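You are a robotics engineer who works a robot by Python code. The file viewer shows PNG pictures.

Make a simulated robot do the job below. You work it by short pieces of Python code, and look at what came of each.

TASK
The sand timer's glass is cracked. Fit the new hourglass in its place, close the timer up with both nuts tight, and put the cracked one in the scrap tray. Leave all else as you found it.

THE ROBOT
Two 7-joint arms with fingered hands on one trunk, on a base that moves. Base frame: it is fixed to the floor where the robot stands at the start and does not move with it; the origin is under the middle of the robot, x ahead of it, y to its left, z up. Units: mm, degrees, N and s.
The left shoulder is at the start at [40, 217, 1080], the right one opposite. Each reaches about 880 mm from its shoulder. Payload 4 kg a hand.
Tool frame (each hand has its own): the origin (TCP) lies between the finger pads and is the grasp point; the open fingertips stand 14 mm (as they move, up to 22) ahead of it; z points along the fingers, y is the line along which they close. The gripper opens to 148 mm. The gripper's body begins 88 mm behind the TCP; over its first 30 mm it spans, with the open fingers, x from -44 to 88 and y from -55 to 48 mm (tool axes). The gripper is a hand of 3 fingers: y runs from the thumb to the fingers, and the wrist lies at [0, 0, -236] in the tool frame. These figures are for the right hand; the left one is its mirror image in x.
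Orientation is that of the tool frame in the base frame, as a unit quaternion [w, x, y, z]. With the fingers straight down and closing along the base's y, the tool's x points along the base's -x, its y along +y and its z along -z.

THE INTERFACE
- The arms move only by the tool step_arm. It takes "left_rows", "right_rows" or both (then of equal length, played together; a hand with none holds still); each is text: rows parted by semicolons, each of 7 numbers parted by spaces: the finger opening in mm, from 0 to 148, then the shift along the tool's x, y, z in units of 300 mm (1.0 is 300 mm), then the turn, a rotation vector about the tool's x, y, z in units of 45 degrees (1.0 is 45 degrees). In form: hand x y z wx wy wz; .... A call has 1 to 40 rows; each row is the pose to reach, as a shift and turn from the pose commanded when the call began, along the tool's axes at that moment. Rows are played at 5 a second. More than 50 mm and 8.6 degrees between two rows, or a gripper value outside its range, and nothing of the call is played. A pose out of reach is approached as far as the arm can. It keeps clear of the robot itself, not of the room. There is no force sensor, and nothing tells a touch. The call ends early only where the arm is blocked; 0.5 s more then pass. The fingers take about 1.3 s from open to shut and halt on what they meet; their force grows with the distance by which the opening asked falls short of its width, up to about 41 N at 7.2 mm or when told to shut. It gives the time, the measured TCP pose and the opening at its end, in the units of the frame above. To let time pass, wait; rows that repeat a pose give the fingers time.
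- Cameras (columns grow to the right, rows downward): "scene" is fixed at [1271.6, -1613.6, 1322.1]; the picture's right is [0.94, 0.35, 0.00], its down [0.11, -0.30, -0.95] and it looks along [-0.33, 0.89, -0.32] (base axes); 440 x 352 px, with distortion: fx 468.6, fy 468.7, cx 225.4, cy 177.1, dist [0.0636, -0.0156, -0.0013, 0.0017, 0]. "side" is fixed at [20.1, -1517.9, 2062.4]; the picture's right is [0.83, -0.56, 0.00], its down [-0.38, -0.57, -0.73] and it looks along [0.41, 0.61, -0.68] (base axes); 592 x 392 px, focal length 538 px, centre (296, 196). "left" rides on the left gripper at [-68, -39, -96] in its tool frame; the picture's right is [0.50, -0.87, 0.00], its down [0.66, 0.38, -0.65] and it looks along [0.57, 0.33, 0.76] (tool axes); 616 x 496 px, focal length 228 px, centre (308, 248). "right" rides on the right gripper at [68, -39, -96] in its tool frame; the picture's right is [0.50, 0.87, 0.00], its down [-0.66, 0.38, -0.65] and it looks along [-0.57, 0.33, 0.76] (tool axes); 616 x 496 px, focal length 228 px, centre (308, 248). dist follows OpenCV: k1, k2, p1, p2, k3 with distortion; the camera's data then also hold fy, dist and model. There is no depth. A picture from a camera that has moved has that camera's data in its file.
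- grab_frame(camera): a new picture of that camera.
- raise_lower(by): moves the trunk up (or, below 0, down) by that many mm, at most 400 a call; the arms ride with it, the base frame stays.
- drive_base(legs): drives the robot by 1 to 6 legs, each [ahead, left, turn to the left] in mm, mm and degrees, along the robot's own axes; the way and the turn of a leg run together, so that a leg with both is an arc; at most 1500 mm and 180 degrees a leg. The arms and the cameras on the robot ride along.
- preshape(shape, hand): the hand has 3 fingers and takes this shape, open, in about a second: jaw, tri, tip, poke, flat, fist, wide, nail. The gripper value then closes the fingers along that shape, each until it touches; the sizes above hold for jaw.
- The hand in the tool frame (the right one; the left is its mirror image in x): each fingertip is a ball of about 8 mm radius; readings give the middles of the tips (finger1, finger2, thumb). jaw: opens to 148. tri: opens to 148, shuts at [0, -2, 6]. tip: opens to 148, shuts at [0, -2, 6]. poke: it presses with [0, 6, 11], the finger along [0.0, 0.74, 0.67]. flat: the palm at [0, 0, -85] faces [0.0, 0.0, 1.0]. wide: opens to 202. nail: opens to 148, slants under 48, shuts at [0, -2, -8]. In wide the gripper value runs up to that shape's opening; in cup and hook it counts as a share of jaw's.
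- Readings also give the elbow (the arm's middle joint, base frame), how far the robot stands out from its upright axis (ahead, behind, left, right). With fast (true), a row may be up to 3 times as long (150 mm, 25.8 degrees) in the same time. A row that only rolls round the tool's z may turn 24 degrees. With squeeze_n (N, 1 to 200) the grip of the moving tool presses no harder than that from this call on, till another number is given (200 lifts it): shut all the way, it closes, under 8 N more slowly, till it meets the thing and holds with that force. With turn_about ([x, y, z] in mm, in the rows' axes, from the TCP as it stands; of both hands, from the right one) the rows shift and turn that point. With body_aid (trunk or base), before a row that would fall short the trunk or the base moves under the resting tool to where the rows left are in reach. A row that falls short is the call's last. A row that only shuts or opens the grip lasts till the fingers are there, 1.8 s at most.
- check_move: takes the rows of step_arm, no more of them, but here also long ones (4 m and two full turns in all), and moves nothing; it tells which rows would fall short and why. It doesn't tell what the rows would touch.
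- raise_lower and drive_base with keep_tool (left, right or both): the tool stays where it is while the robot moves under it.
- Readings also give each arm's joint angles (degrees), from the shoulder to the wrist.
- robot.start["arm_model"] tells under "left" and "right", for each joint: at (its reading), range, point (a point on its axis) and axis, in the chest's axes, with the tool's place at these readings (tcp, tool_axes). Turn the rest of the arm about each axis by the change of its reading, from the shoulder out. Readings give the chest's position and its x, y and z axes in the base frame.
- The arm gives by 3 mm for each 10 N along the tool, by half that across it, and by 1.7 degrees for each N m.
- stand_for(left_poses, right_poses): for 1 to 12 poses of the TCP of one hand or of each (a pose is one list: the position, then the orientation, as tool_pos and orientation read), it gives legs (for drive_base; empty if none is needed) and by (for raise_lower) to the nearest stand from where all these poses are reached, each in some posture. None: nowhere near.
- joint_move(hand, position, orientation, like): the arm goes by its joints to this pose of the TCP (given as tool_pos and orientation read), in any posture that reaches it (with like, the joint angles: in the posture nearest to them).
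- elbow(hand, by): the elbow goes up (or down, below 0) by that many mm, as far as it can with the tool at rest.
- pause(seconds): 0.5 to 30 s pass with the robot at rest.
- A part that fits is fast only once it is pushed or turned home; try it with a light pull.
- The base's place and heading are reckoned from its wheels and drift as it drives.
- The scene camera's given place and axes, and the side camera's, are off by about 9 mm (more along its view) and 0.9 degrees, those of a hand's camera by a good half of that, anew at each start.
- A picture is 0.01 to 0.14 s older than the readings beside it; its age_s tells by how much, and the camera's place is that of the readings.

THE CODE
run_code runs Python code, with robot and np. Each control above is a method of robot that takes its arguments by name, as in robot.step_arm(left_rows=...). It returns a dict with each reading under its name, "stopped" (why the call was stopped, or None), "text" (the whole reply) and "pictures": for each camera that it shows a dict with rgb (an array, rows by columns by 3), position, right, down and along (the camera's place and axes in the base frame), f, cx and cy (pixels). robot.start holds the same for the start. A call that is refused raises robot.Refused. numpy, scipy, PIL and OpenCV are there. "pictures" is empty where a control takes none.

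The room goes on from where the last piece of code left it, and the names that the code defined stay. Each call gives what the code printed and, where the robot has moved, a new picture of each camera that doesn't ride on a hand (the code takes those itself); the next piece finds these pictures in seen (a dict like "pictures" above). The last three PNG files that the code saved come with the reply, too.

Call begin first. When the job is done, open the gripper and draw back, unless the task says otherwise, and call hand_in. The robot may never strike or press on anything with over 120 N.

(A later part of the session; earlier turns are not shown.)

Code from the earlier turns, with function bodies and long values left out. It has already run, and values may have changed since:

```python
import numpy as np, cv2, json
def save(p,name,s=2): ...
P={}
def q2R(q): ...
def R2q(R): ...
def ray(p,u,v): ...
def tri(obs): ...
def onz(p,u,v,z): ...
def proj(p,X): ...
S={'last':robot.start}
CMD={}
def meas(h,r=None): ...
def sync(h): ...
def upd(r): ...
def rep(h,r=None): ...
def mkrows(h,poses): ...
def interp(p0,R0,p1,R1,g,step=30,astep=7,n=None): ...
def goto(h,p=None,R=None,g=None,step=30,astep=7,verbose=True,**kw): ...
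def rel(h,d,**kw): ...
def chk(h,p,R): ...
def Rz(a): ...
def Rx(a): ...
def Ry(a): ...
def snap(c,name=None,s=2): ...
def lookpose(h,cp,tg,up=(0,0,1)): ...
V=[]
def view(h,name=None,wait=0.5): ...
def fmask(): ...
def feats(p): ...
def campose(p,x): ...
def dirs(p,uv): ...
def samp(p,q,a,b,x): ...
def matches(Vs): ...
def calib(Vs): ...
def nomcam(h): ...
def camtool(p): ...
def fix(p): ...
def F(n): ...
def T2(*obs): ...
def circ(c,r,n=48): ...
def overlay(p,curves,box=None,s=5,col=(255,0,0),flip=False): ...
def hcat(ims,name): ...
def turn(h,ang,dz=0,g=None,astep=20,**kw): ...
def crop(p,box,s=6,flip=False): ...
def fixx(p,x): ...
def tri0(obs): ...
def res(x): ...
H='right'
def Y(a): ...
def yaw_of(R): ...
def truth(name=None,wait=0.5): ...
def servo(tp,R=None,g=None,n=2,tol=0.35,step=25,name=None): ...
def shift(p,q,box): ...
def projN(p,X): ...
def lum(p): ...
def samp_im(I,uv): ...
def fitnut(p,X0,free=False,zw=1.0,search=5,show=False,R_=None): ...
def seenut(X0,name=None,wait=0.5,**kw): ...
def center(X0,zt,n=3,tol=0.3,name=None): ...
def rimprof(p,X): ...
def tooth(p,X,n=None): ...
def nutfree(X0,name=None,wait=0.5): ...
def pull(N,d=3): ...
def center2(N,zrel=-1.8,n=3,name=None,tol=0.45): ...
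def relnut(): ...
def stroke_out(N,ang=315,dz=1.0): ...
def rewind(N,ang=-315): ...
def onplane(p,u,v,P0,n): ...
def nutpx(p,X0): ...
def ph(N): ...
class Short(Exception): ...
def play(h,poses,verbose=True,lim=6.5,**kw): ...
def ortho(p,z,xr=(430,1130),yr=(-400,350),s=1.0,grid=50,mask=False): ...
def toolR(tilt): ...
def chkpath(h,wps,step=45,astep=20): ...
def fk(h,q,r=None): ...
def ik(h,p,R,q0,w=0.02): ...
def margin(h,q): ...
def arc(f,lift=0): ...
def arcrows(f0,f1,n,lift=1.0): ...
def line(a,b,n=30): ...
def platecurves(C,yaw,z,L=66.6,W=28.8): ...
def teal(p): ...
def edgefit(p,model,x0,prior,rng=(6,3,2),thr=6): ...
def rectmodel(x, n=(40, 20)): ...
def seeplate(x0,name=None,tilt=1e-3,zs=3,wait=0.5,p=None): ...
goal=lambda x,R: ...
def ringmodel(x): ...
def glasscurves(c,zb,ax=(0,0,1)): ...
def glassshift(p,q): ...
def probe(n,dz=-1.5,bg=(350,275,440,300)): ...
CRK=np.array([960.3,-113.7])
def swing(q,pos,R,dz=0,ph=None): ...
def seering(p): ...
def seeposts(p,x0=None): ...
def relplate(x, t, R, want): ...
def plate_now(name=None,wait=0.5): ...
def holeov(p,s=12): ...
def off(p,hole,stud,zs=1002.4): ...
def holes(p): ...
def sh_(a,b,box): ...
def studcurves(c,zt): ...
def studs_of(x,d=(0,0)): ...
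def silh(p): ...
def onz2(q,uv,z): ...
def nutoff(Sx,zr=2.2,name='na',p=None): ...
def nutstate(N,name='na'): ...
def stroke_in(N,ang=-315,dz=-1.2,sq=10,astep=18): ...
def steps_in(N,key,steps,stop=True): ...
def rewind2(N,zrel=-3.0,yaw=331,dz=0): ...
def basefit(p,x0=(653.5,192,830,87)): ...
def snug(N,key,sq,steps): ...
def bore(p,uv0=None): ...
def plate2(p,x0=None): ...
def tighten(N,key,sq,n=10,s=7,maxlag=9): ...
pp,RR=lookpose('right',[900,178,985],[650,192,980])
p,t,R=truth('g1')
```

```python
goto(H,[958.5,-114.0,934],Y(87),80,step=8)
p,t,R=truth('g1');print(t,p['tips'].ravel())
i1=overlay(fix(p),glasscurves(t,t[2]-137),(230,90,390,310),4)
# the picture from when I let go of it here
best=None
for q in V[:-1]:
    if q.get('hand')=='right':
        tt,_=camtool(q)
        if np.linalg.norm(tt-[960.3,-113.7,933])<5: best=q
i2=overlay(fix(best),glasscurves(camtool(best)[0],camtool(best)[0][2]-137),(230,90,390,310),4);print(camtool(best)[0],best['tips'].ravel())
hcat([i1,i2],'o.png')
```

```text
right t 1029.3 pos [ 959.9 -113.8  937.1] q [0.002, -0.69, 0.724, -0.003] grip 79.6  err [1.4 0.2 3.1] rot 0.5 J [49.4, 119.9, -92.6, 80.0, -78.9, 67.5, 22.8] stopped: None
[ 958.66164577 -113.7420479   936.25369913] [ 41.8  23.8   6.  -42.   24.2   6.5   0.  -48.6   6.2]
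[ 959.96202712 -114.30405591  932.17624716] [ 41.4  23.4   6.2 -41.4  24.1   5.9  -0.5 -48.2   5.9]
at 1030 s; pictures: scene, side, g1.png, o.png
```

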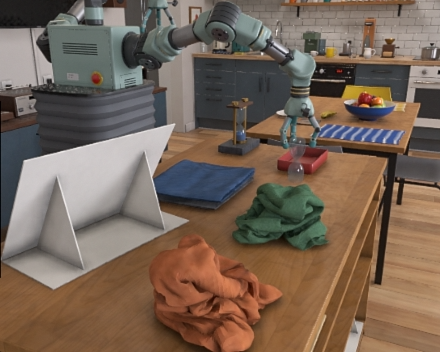

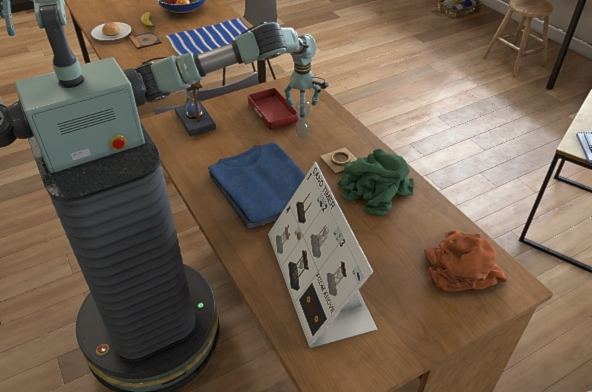

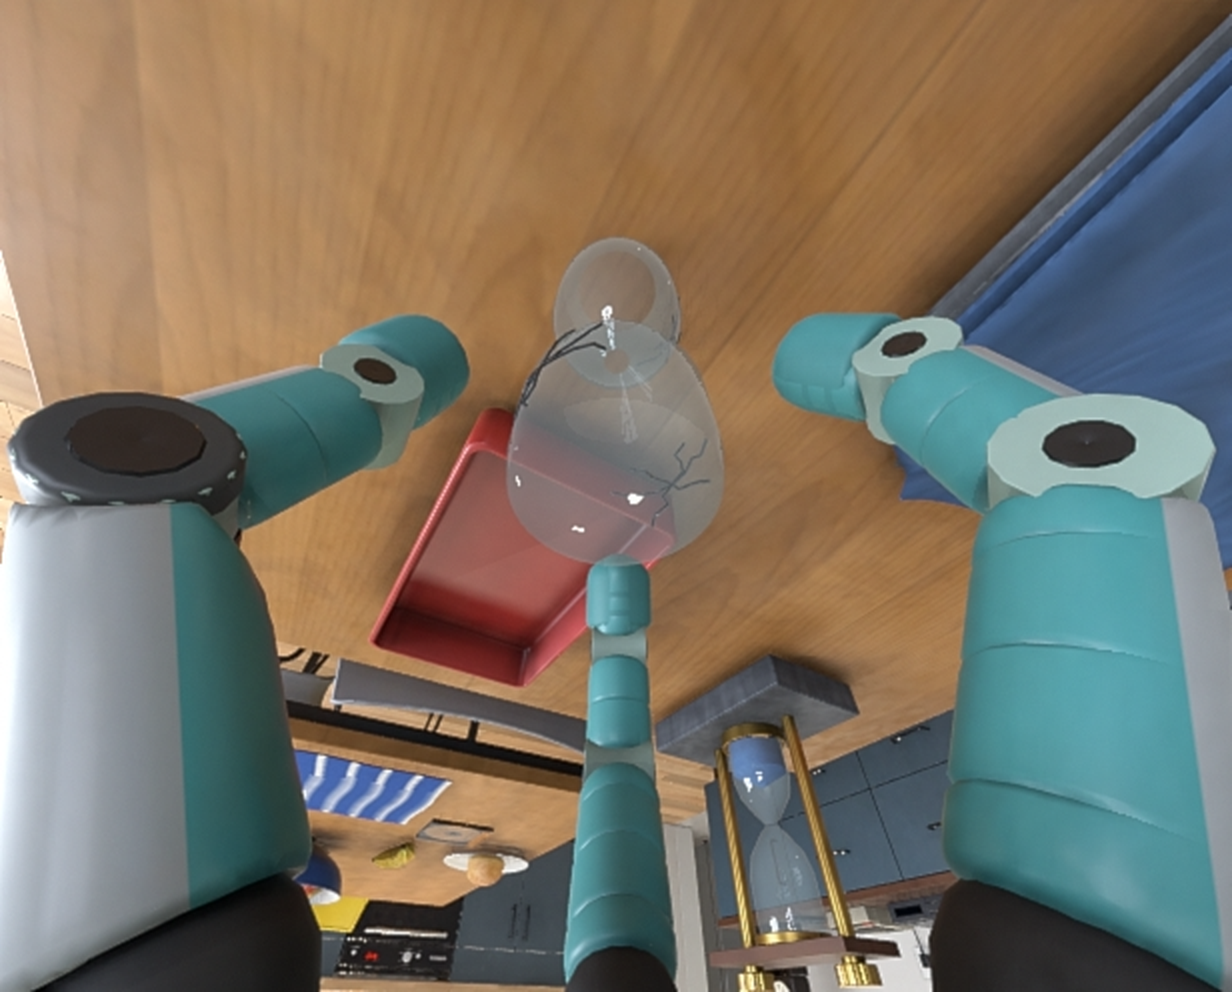

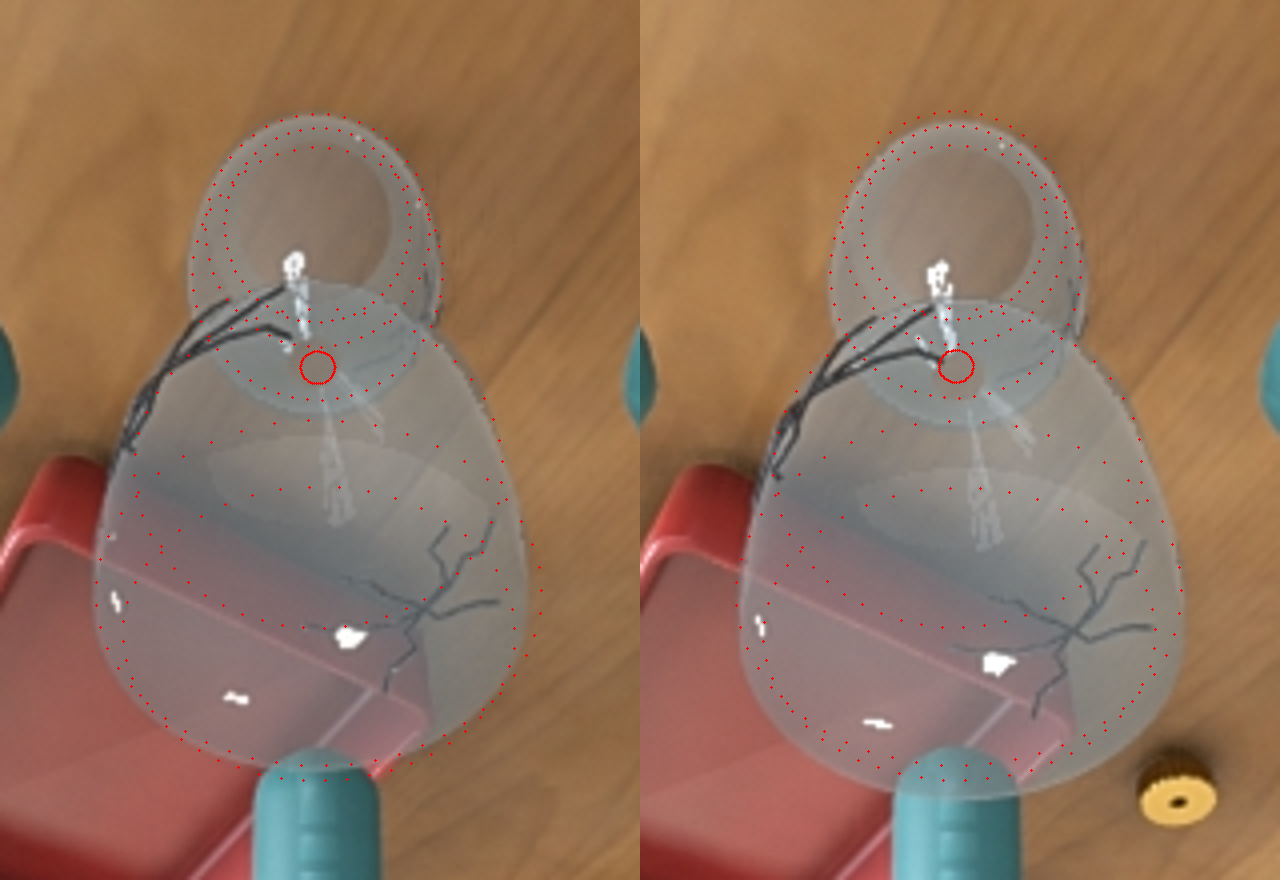

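```python
rel(H,[0.9,0,-3.5],step=2,verbose=False)
p,t,R=truth('g1');print(t,sh_(best,p,(305,218,362,275)))
t_grip=t.copy();cmd_grip=CMD[H][0].copy();pg0=p
goto(H,g=0,squeeze_n=7)
upd(robot.pause(seconds=2.0))
p,t,R=truth('g1');print(t,p['tips'].ravel(),S['last'][H+'_grip_width'],sh_(pg0,p,(315,218,358,262)));pg1=p
rel(H,[0,0,15],step=4)
p,t,R=truth('g2');print(t,p['tips'].ravel(),S['last'][H+'_grip_width'],sh_(pg1,p,(315,218,358,262)),sh_(pg1,p,(290,112,330,135)))
```

```text
[ 960.91507878 -115.0297454   932.51520878] (array([ 0.95, -0.99]), 0.984)
right t 1033.3 pos [ 961.1 -113.3  933.4] q [0.002, -0.689, 0.725, -0.003] grip 45.5  err [1.7 0.7 2.9] rot 0.4 J [49.7, 119.3, -93.1, 79.5, -78.7, 67.1, 22.7] stopped: None
[ 961.00761202 -115.04452745  932.30725886] [ 28.9  15.1   5.4 -27.   16.3   6.6   0.6 -29.7   5.9] 45.5 (array([1.26, 1.31]), 0.981)
right t 1037.0 pos [ 961.8 -113.8  947.7] q [0.002, -0.689, 0.725, -0.003] grip 45.5  err [2.4 0.2 2.2] rot 0.4 J [49.3, 120.8, -90.6, 79.9, -79.9, 70.0, 21.9] stopped: None
[ 962.14369272 -115.34854423  945.85481446] [ 28.9  15.1   5.4 -27.   16.3   6.6   0.6 -29.7   5.9] 45.5 (array([0.06, 0.17]), 0.962) (array([-0.04, -0.16]), 0.971)
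at 1037 s; pictures: scene, side, g1.png, g2.png
```

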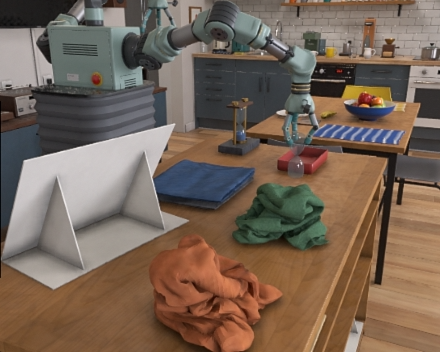

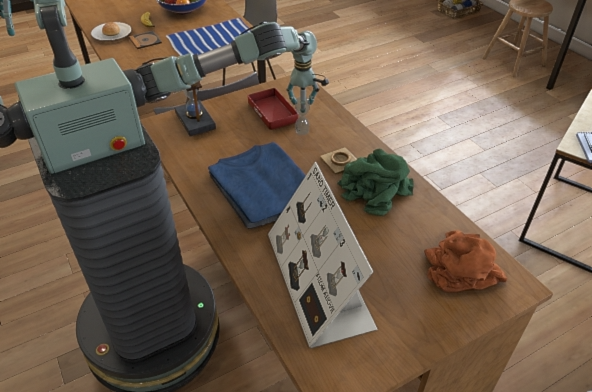

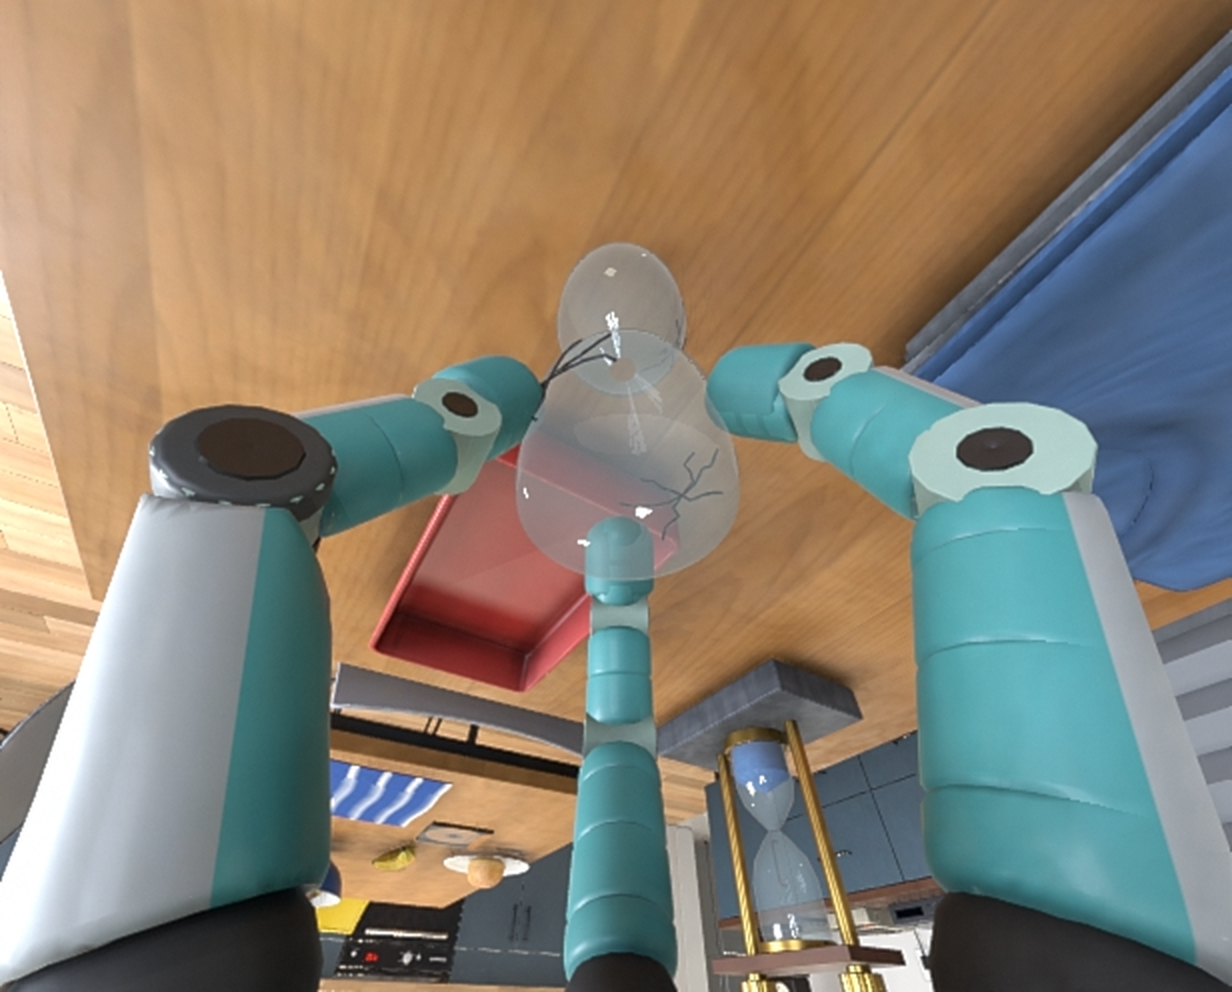

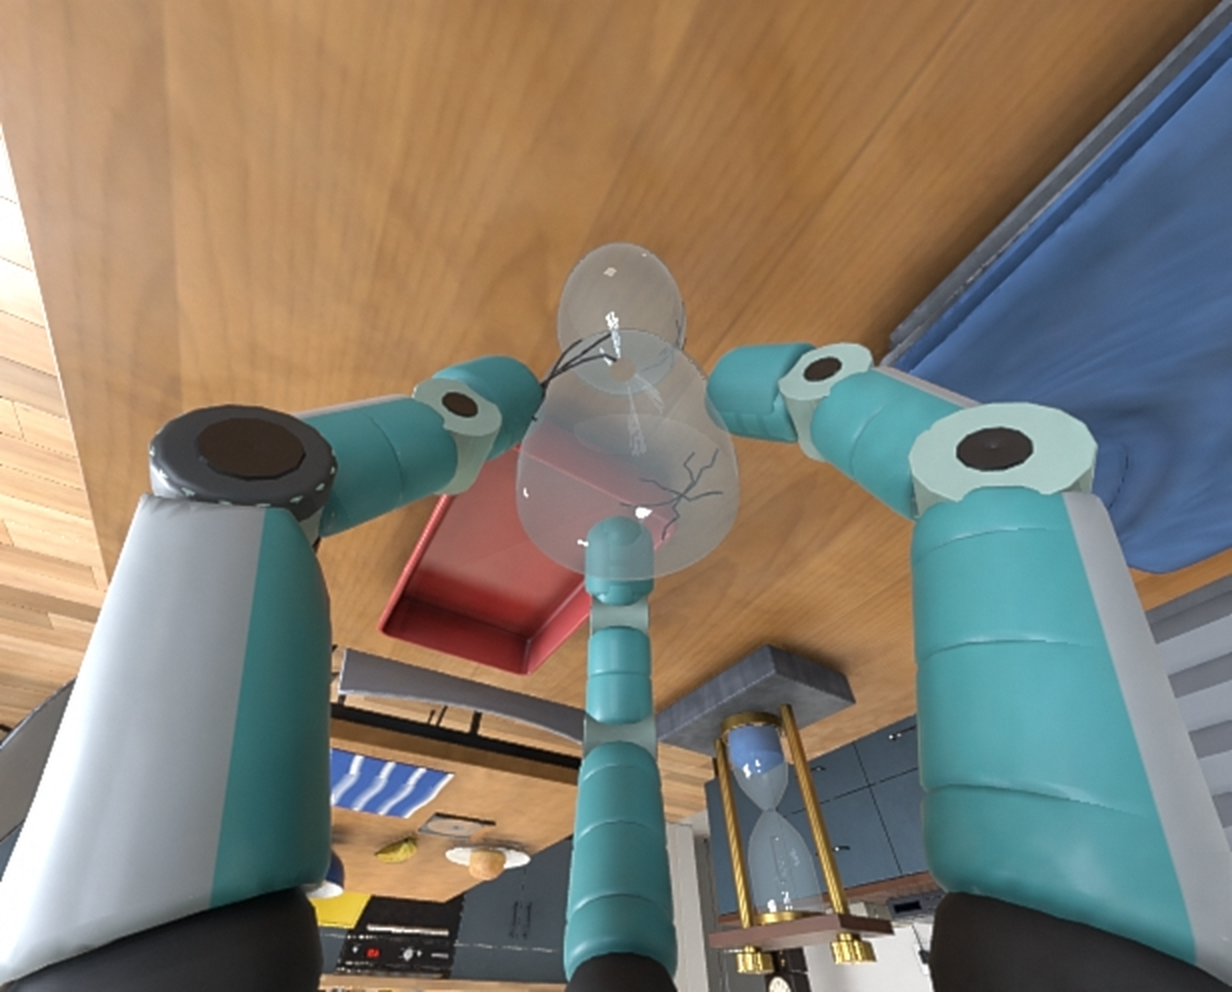

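```python
q=fix(P['tray'])
for uv in [(615,452),(852,135),(462,352)]: print(onz(q,uv[0]/2,uv[1]/2,839))
goto(H,[959,-114,1000],step=10,verbose=False)
goto(H,[943,79,1000],step=15)
p,t,R=truth('g2');print(t,sh_(pg1,p,(315,218,358,262)),sh_(pg1,p,(290,112,330,135)))
goto(H,[943,79,946],step=8)
p,t,R=truth('g2');print(t,sh_(pg1,p,(315,218,358,262)),sh_(pg1,p,(290,112,330,135)))
```

```text
[889.8 189.7 839. ]
[874.4 -21.2 839. ]
[1008.1  166.5  839. ]
right t 1042.2 pos [ 945.    79.9 1002.3] q [0.001, -0.689, 0.725, -0.003] grip 46.2  err [2.  0.9 2.3] rot 0.4 J [22.5, 107.3, -44.3, 74.4, -95.0, 89.3, 35.8] stopped: None
[ 944.10587454   79.48800922 1000.22291589] (array([ 2.76, -1.92]), 0.611) (array([ 1.59, -1.26]), 0.899)
right t 1044.7 pos [945.6  80.8 947.5] q [0.001, -0.689, 0.725, -0.002] grip 46.2  err [2.6 1.8 1.5] rot 0.3 J [25.1, 103.2, -51.0, 74.2, -94.5, 82.3, 39.1] stopped: None
[944.15512434  80.25743743 946.22730119] (array([ 2.26, -2.7 ]), 0.645) (array([-0.73, -1.02]), 0.891)
at 1045 s; pictures: scene, side, g2.png
```

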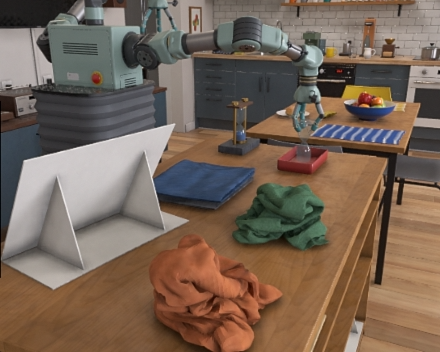

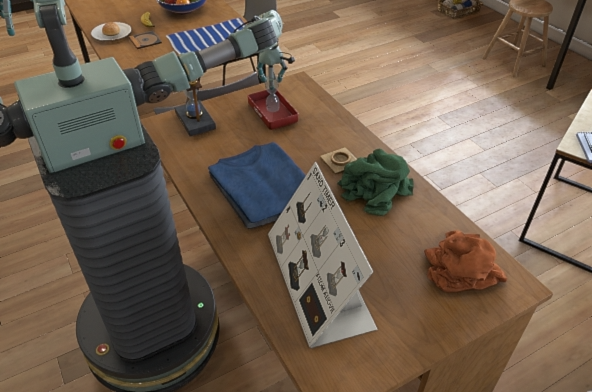

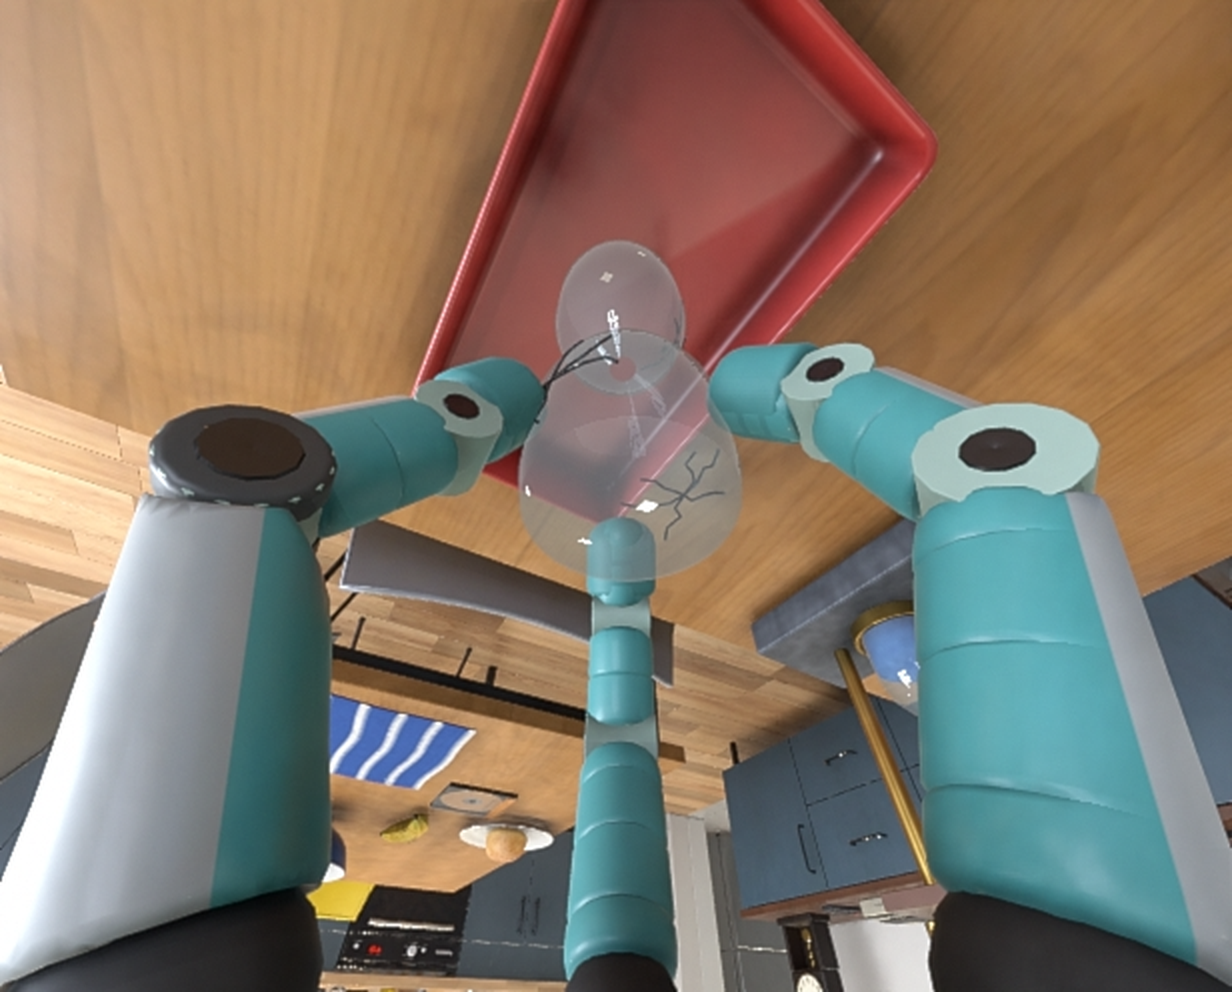

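```python
rel(H,[0,0,-4.5],step=2,verbose=False)
p0_,t,R=truth('g2');prev=p0_;ims=[crop(p0_,(272,112,350,200),4)]
def probe2(n,dz=-1.5):
    global prev
    for k in range(n):
        rel(H,[0,0,dz],step=2,verbose=False);p,t,R=truth('g2')
        g=sh_(p0_,p,(325,222,364,270));b=sh_(prev,p,(430,50,475,100));prev=p;ims.append(crop(p,(272,112,350,200),4))
        print(CMD[H][0][2].round(1),t[2].round(1),p['tool'][0][2],'glass',g,'bottom',sh_(p0_,p,(290,115,330,135)),'tray corner step',b)
        if g is not None and abs(g[0][1])>0.35: break
probe2(4);hcat(ims,'o.png')
```

```text
940.0 940.2 942.1 glass (array([0.09, 0.07]), 0.99) bottom (array([0.05, 0.03]), 0.997) tray corner step (array([ 1.64, -1.09]), 0.994)
938.5 939.1 939.5 glass (array([-0.63,  0.49]), 0.957) bottom (array([-0.07, -0.05]), 0.993) tray corner step (array([0.38, 0.35]), 0.996)
at 1049 s; pictures: scene, side, g2.png, o.png
```

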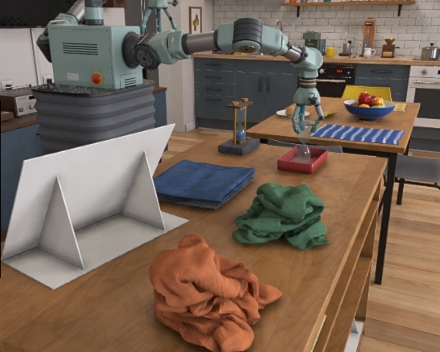

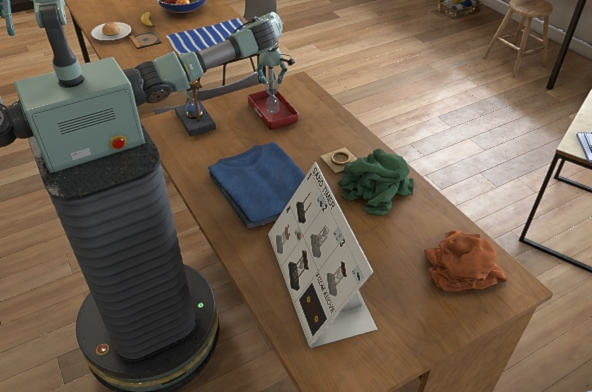

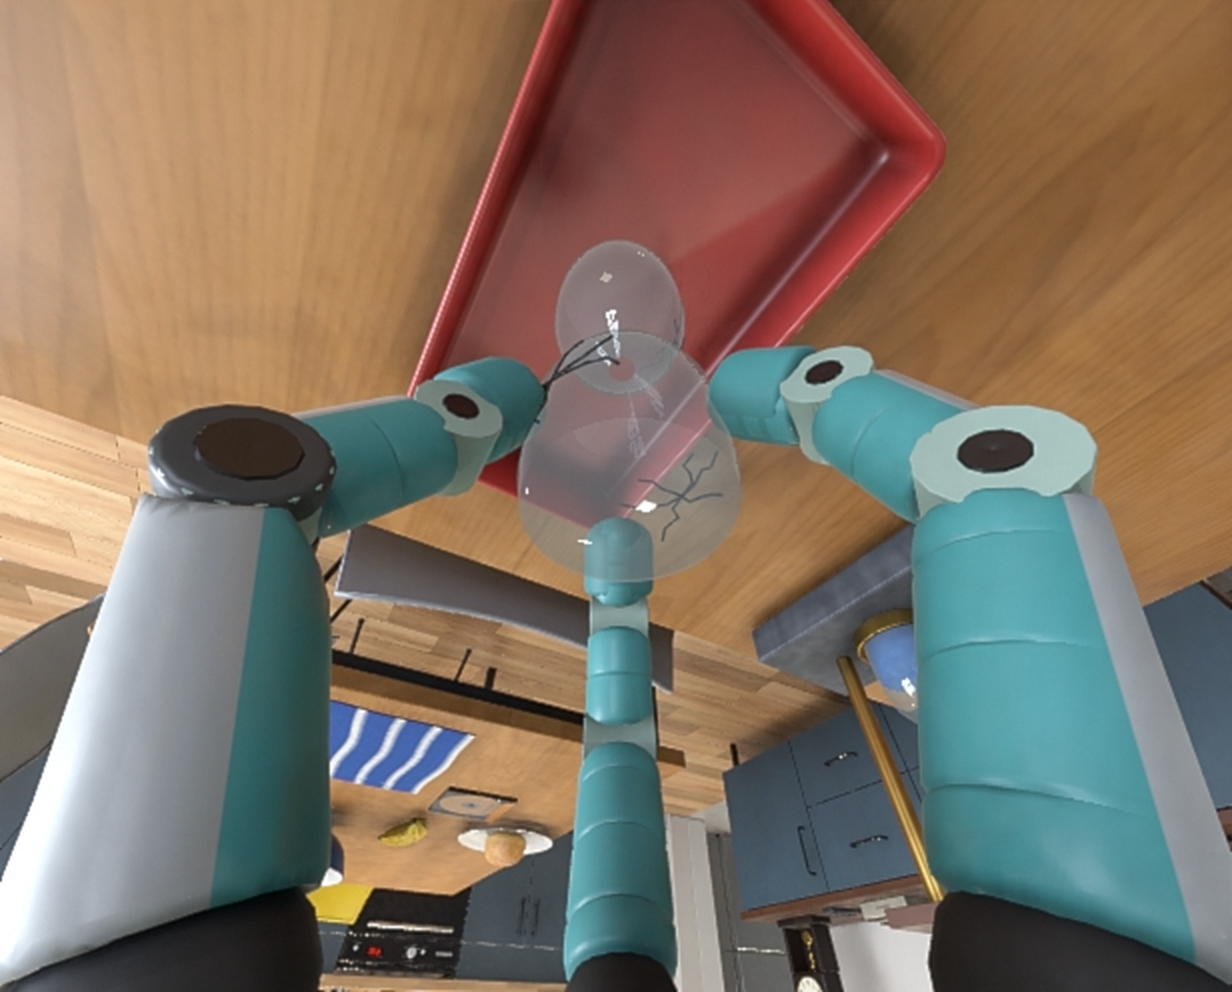

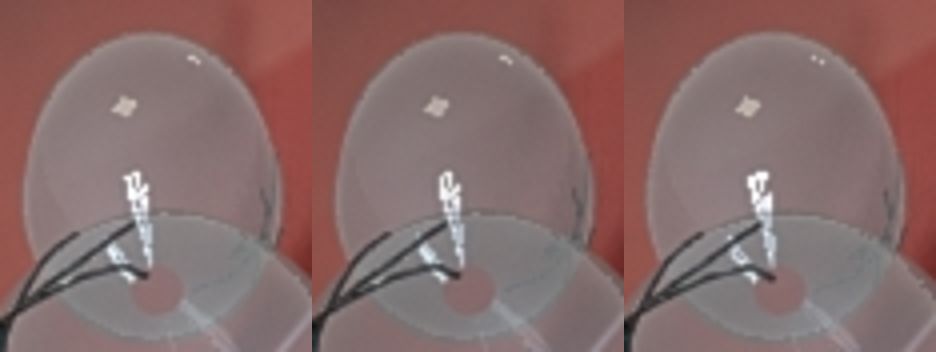

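```python
p0_=prev;ims=[crop(p0_,(272,112,350,200),4)]
probe2(2,-1.3);hcat(ims,'o.png')
```

```text
937.2 938.6 939.0 glass (array([ 0.47, -0.06]), 0.985) bottom (array([-0.01, -0.07]), 0.995) tray corner step (array([0.5 , 0.67]), 0.997)
935.9 936.9 937.6 glass (array([0.53, 0.03]), 0.937) bottom (array([ 0.  , -0.07]), 0.995) tray corner step (array([ 2.47, -0.22]), 0.994)
at 1051 s; pictures: scene, side, g2.png, o.png
```

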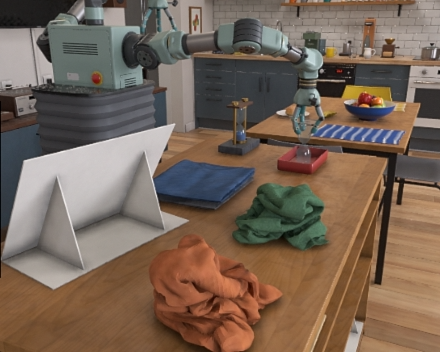

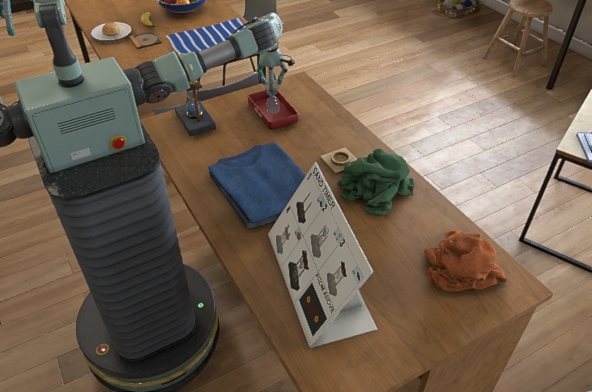

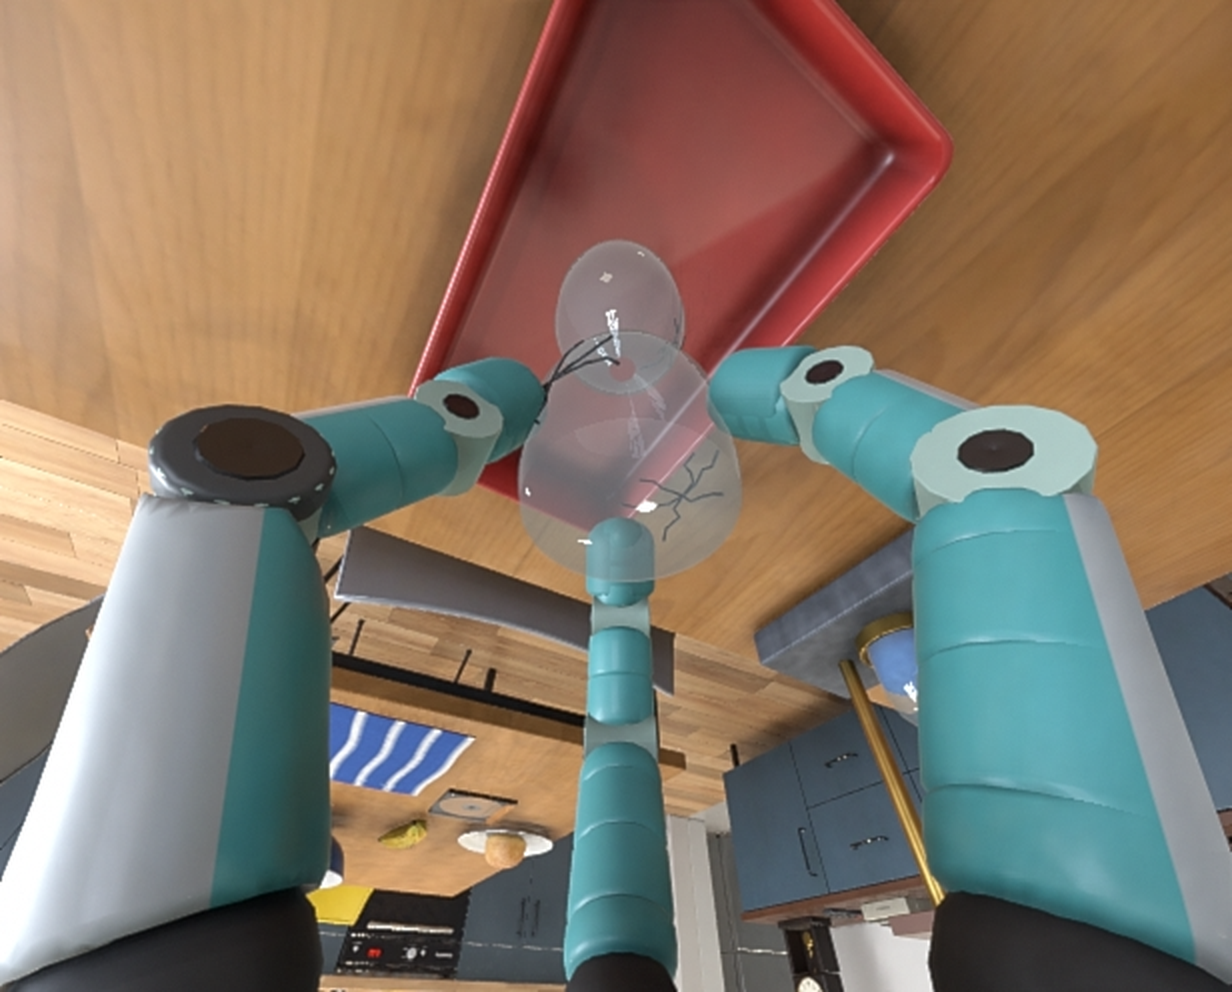

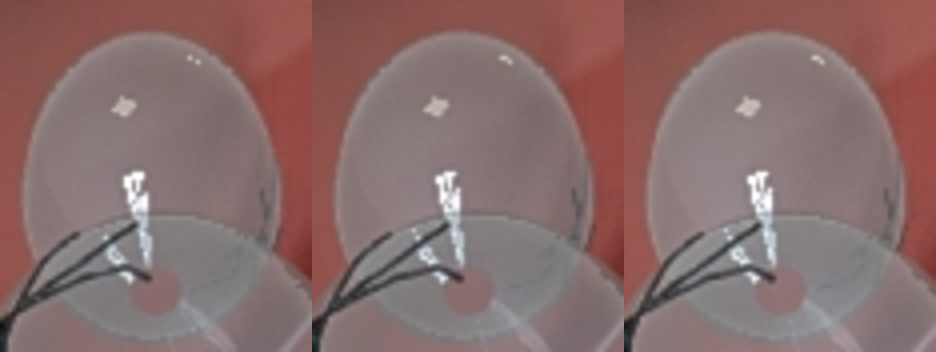

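```python
p0_=prev;ims=[crop(p0_,(272,112,350,200),4)]
probe2(3,-1.2);hcat(ims,'o.png')
```

```text
934.7 936.5 936.7 glass (array([0.11, 0.07]), 0.989) bottom (array([-0.07, -0.05]), 0.997) tray corner step (array([0.34, 0.39]), 0.997)
933.5 936.3 936.5 glass (array([-0.3, -0. ]), 0.965) bottom (array([-0.01,  0.38]), 0.994) tray corner step (array([-0.05,  0.41]), 0.998)
932.3 935.0 935.7 glass (array([-0.34,  0.09]), 0.966) bottom (array([-0.05,  0.24]), 0.995) tray corner step (array([ 0.26, -0.36]), 0.997)
at 1054 s; pictures: scene, side, g2.png, o.png
```

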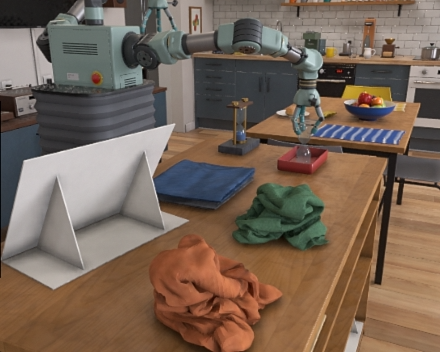

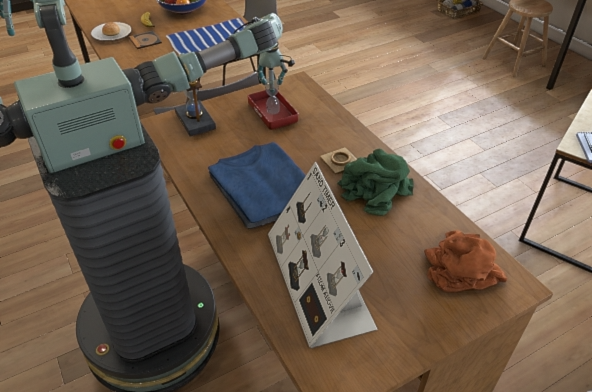

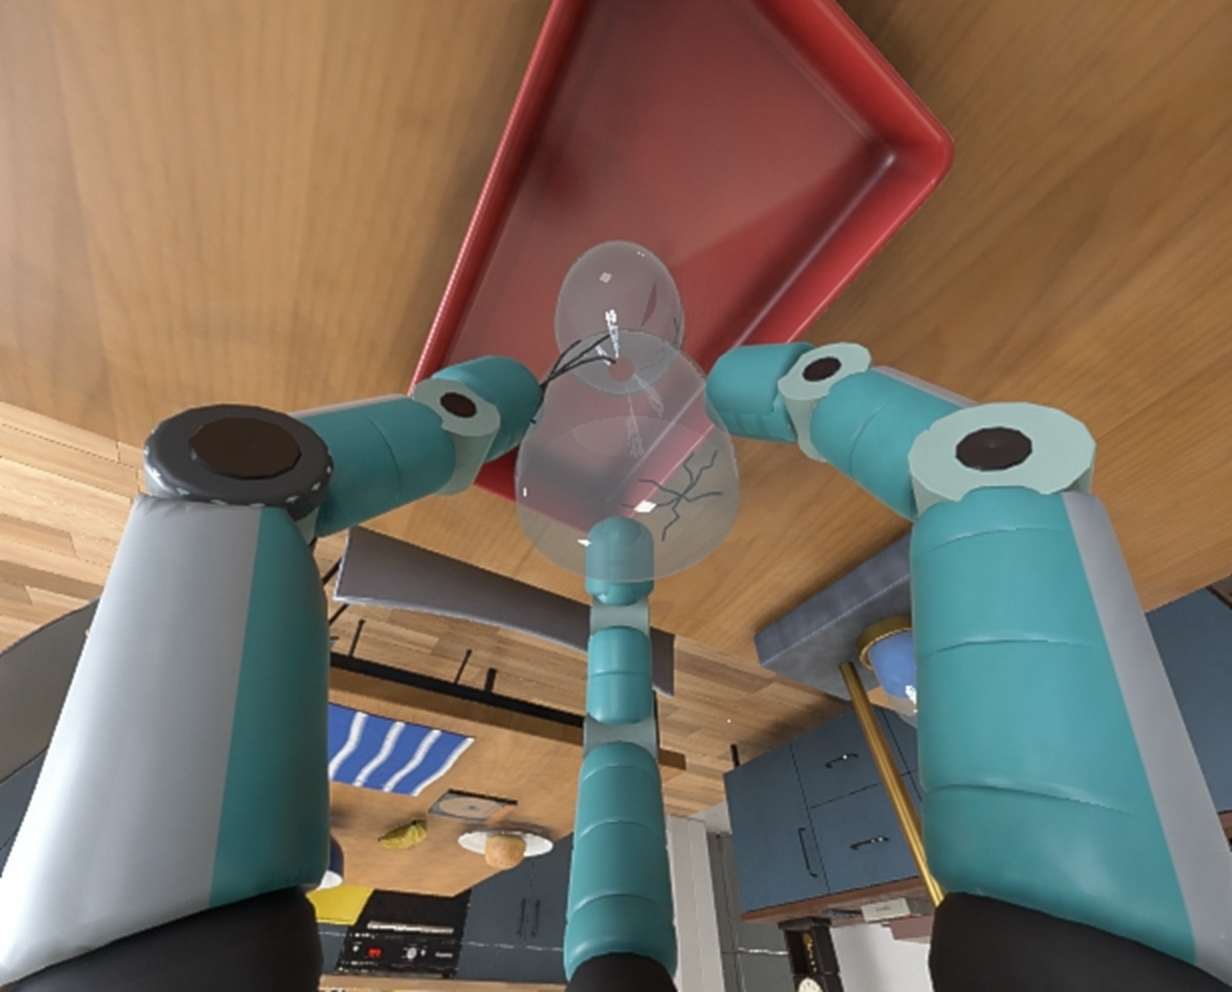

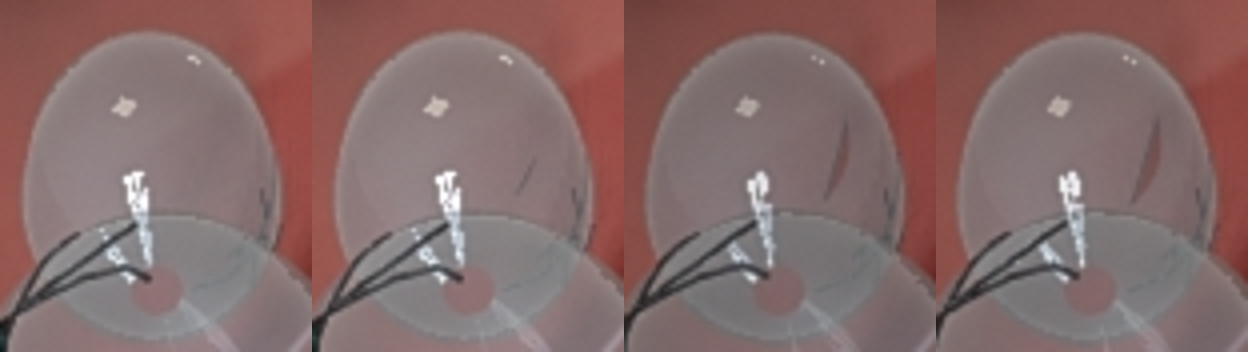

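```python
rel(H,[0,0,1.5],verbose=False)
play(H,[(g,*CMD[H]) for g in (46,46,50,50,54,54,58,58,64,64,72,80,80)])
p,t,R=truth('g2',wait=1.0)
p2,t,R=truth('g3',wait=1.0);print(sh_(p,p2,(325,222,364,270)))
```

```text
right t 1058.3 pos [944.   79.5 935.8] q [0.001, -0.689, 0.725, -0.002] grip 79.3  err [1.  0.5 2. ] rot 0.3 J [25.1, 102.5, -52.5, 74.2, -93.8, 80.3, 39.8] stopped: None
(array([ 0.05, -0.02]), 0.99)
at 1060 s; pictures: scene, side, g2.png, g3.png
```

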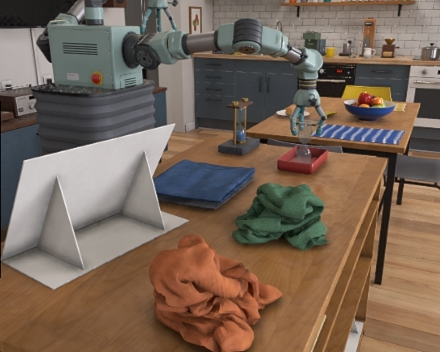

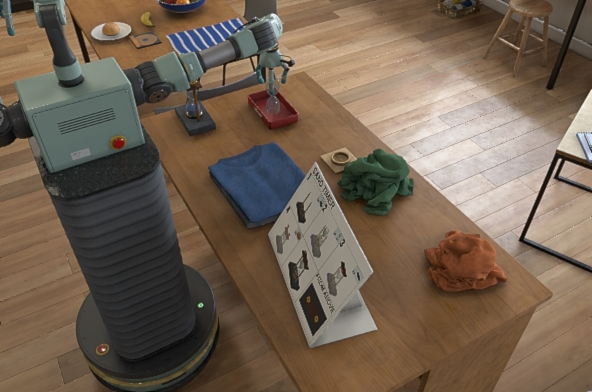

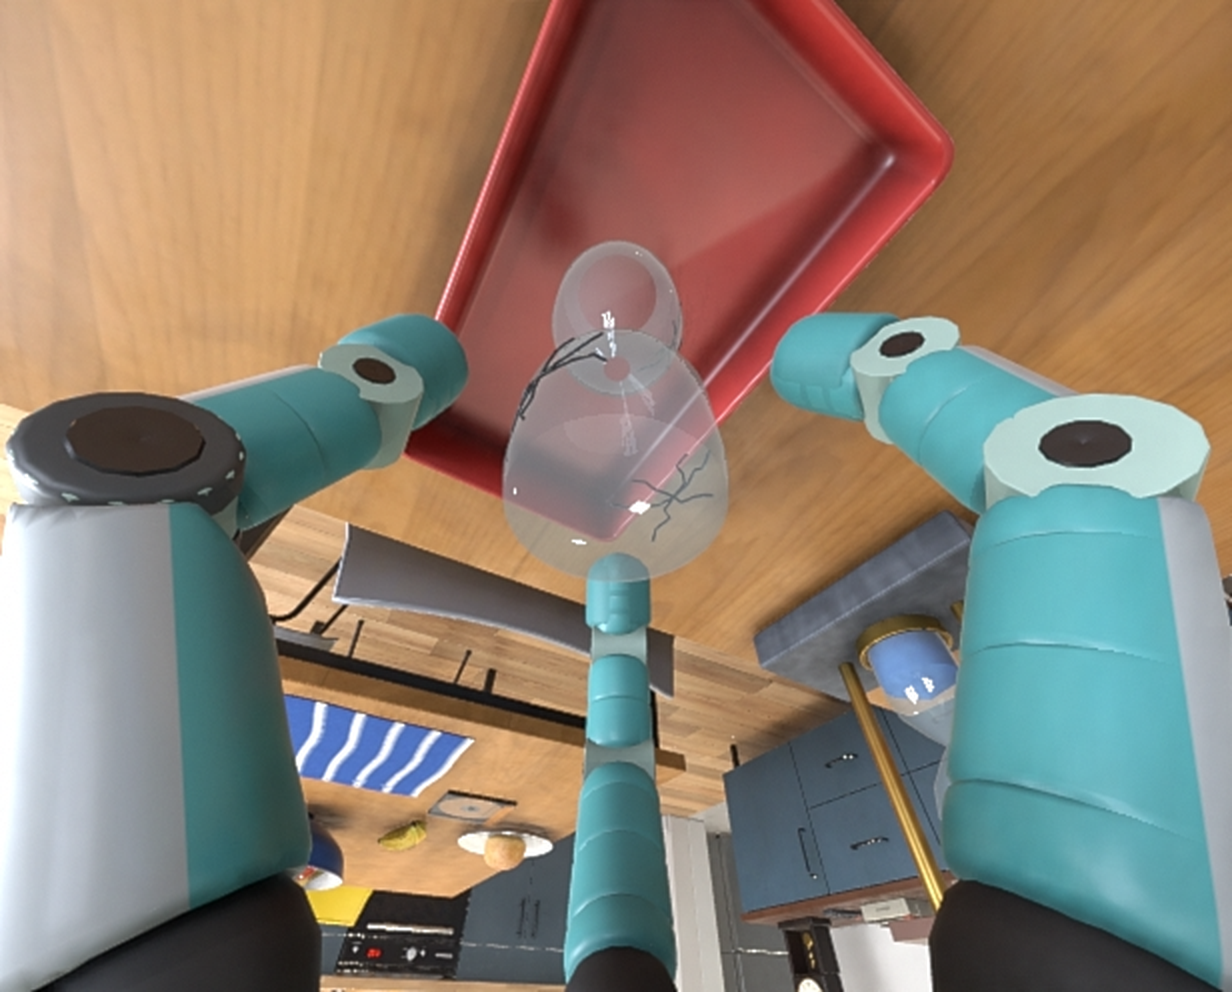

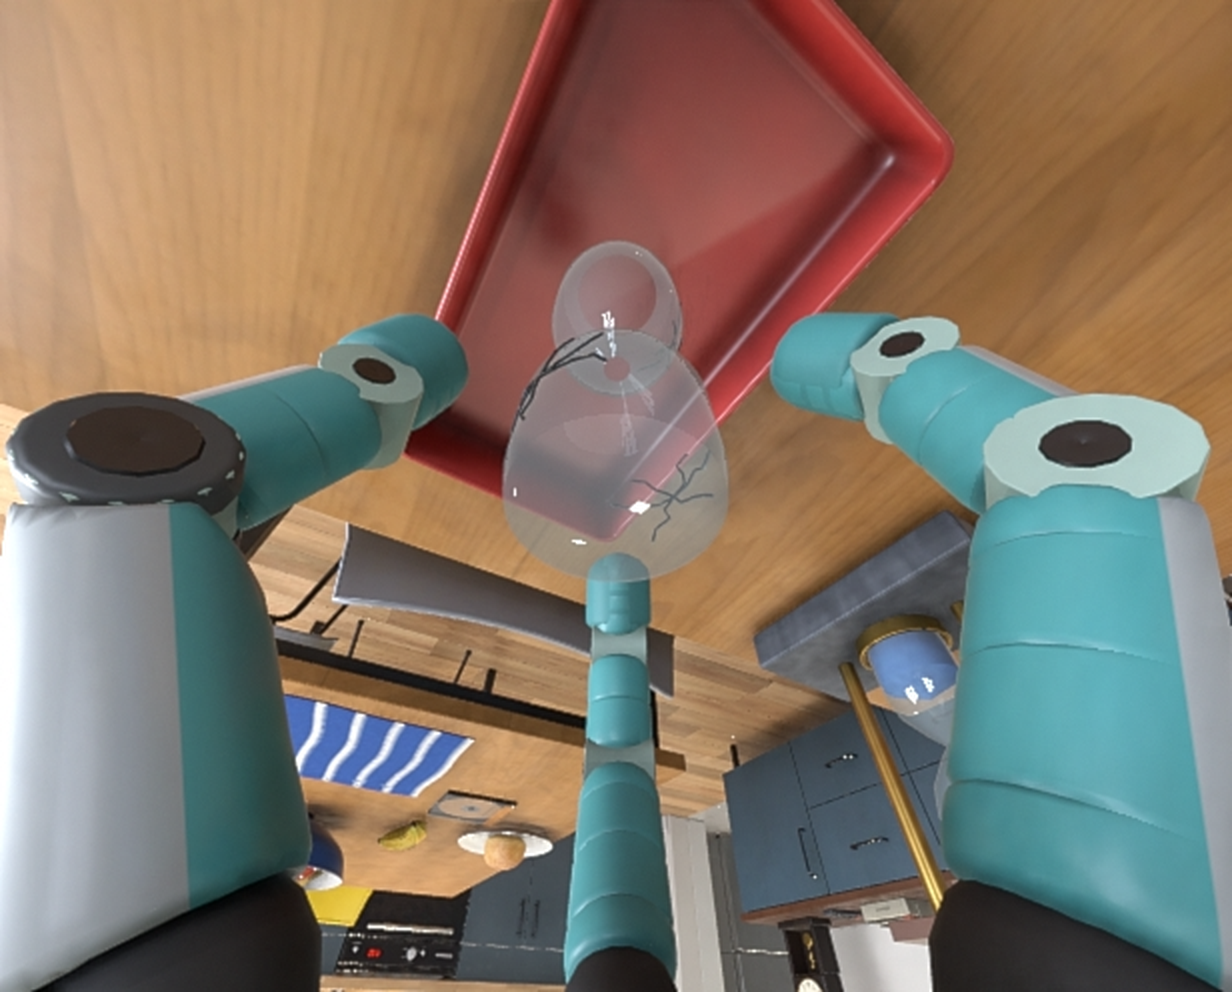

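```python
goto(H,g=110,verbose=False)
rel(H,[0,0,50],step=10,verbose=False)
goto(H,[943,79,1060],g=148,step=25,verbose=False)
chkpath(H,[([850,30,1160],Y(87))])
goto(H,[850,30,1160],Y(87),148,step=25)
upd(robot.pause(seconds=3))
p=view(H,'end')
s1=snap('side');c1_=snap('scene')
st=robot.start['pictures']
hcat([crop(st['side'],(160,50,430,230),3),crop(s1,(160,50,430,230),3)],'o.png')
hcat([crop(st['scene'],(130,80,400,260),3),crop(c1_,(130,80,400,260),3)],'o2.png')
```

```text
4 every row is in reach
right fingertips at the last pose, as now bent (base frame): [[806.0, -37.0, 1155.0], [814.0, 105.0, 1155.0], [933.0, 27.0, 1156.0]]
right t 1065.9 pos [ 850.2   30.2 1160.6] q [0.002, -0.689, 0.725, -0.004] grip 147.7  err [0.2 0.2 0.6] rot 0.5 J [33.0, 128.1, -40.4, 94.9, -92.4, 104.7, 37.9] stopped: None
at 1069 s; pictures: scene, side, end.png, o.png, o2.png
```

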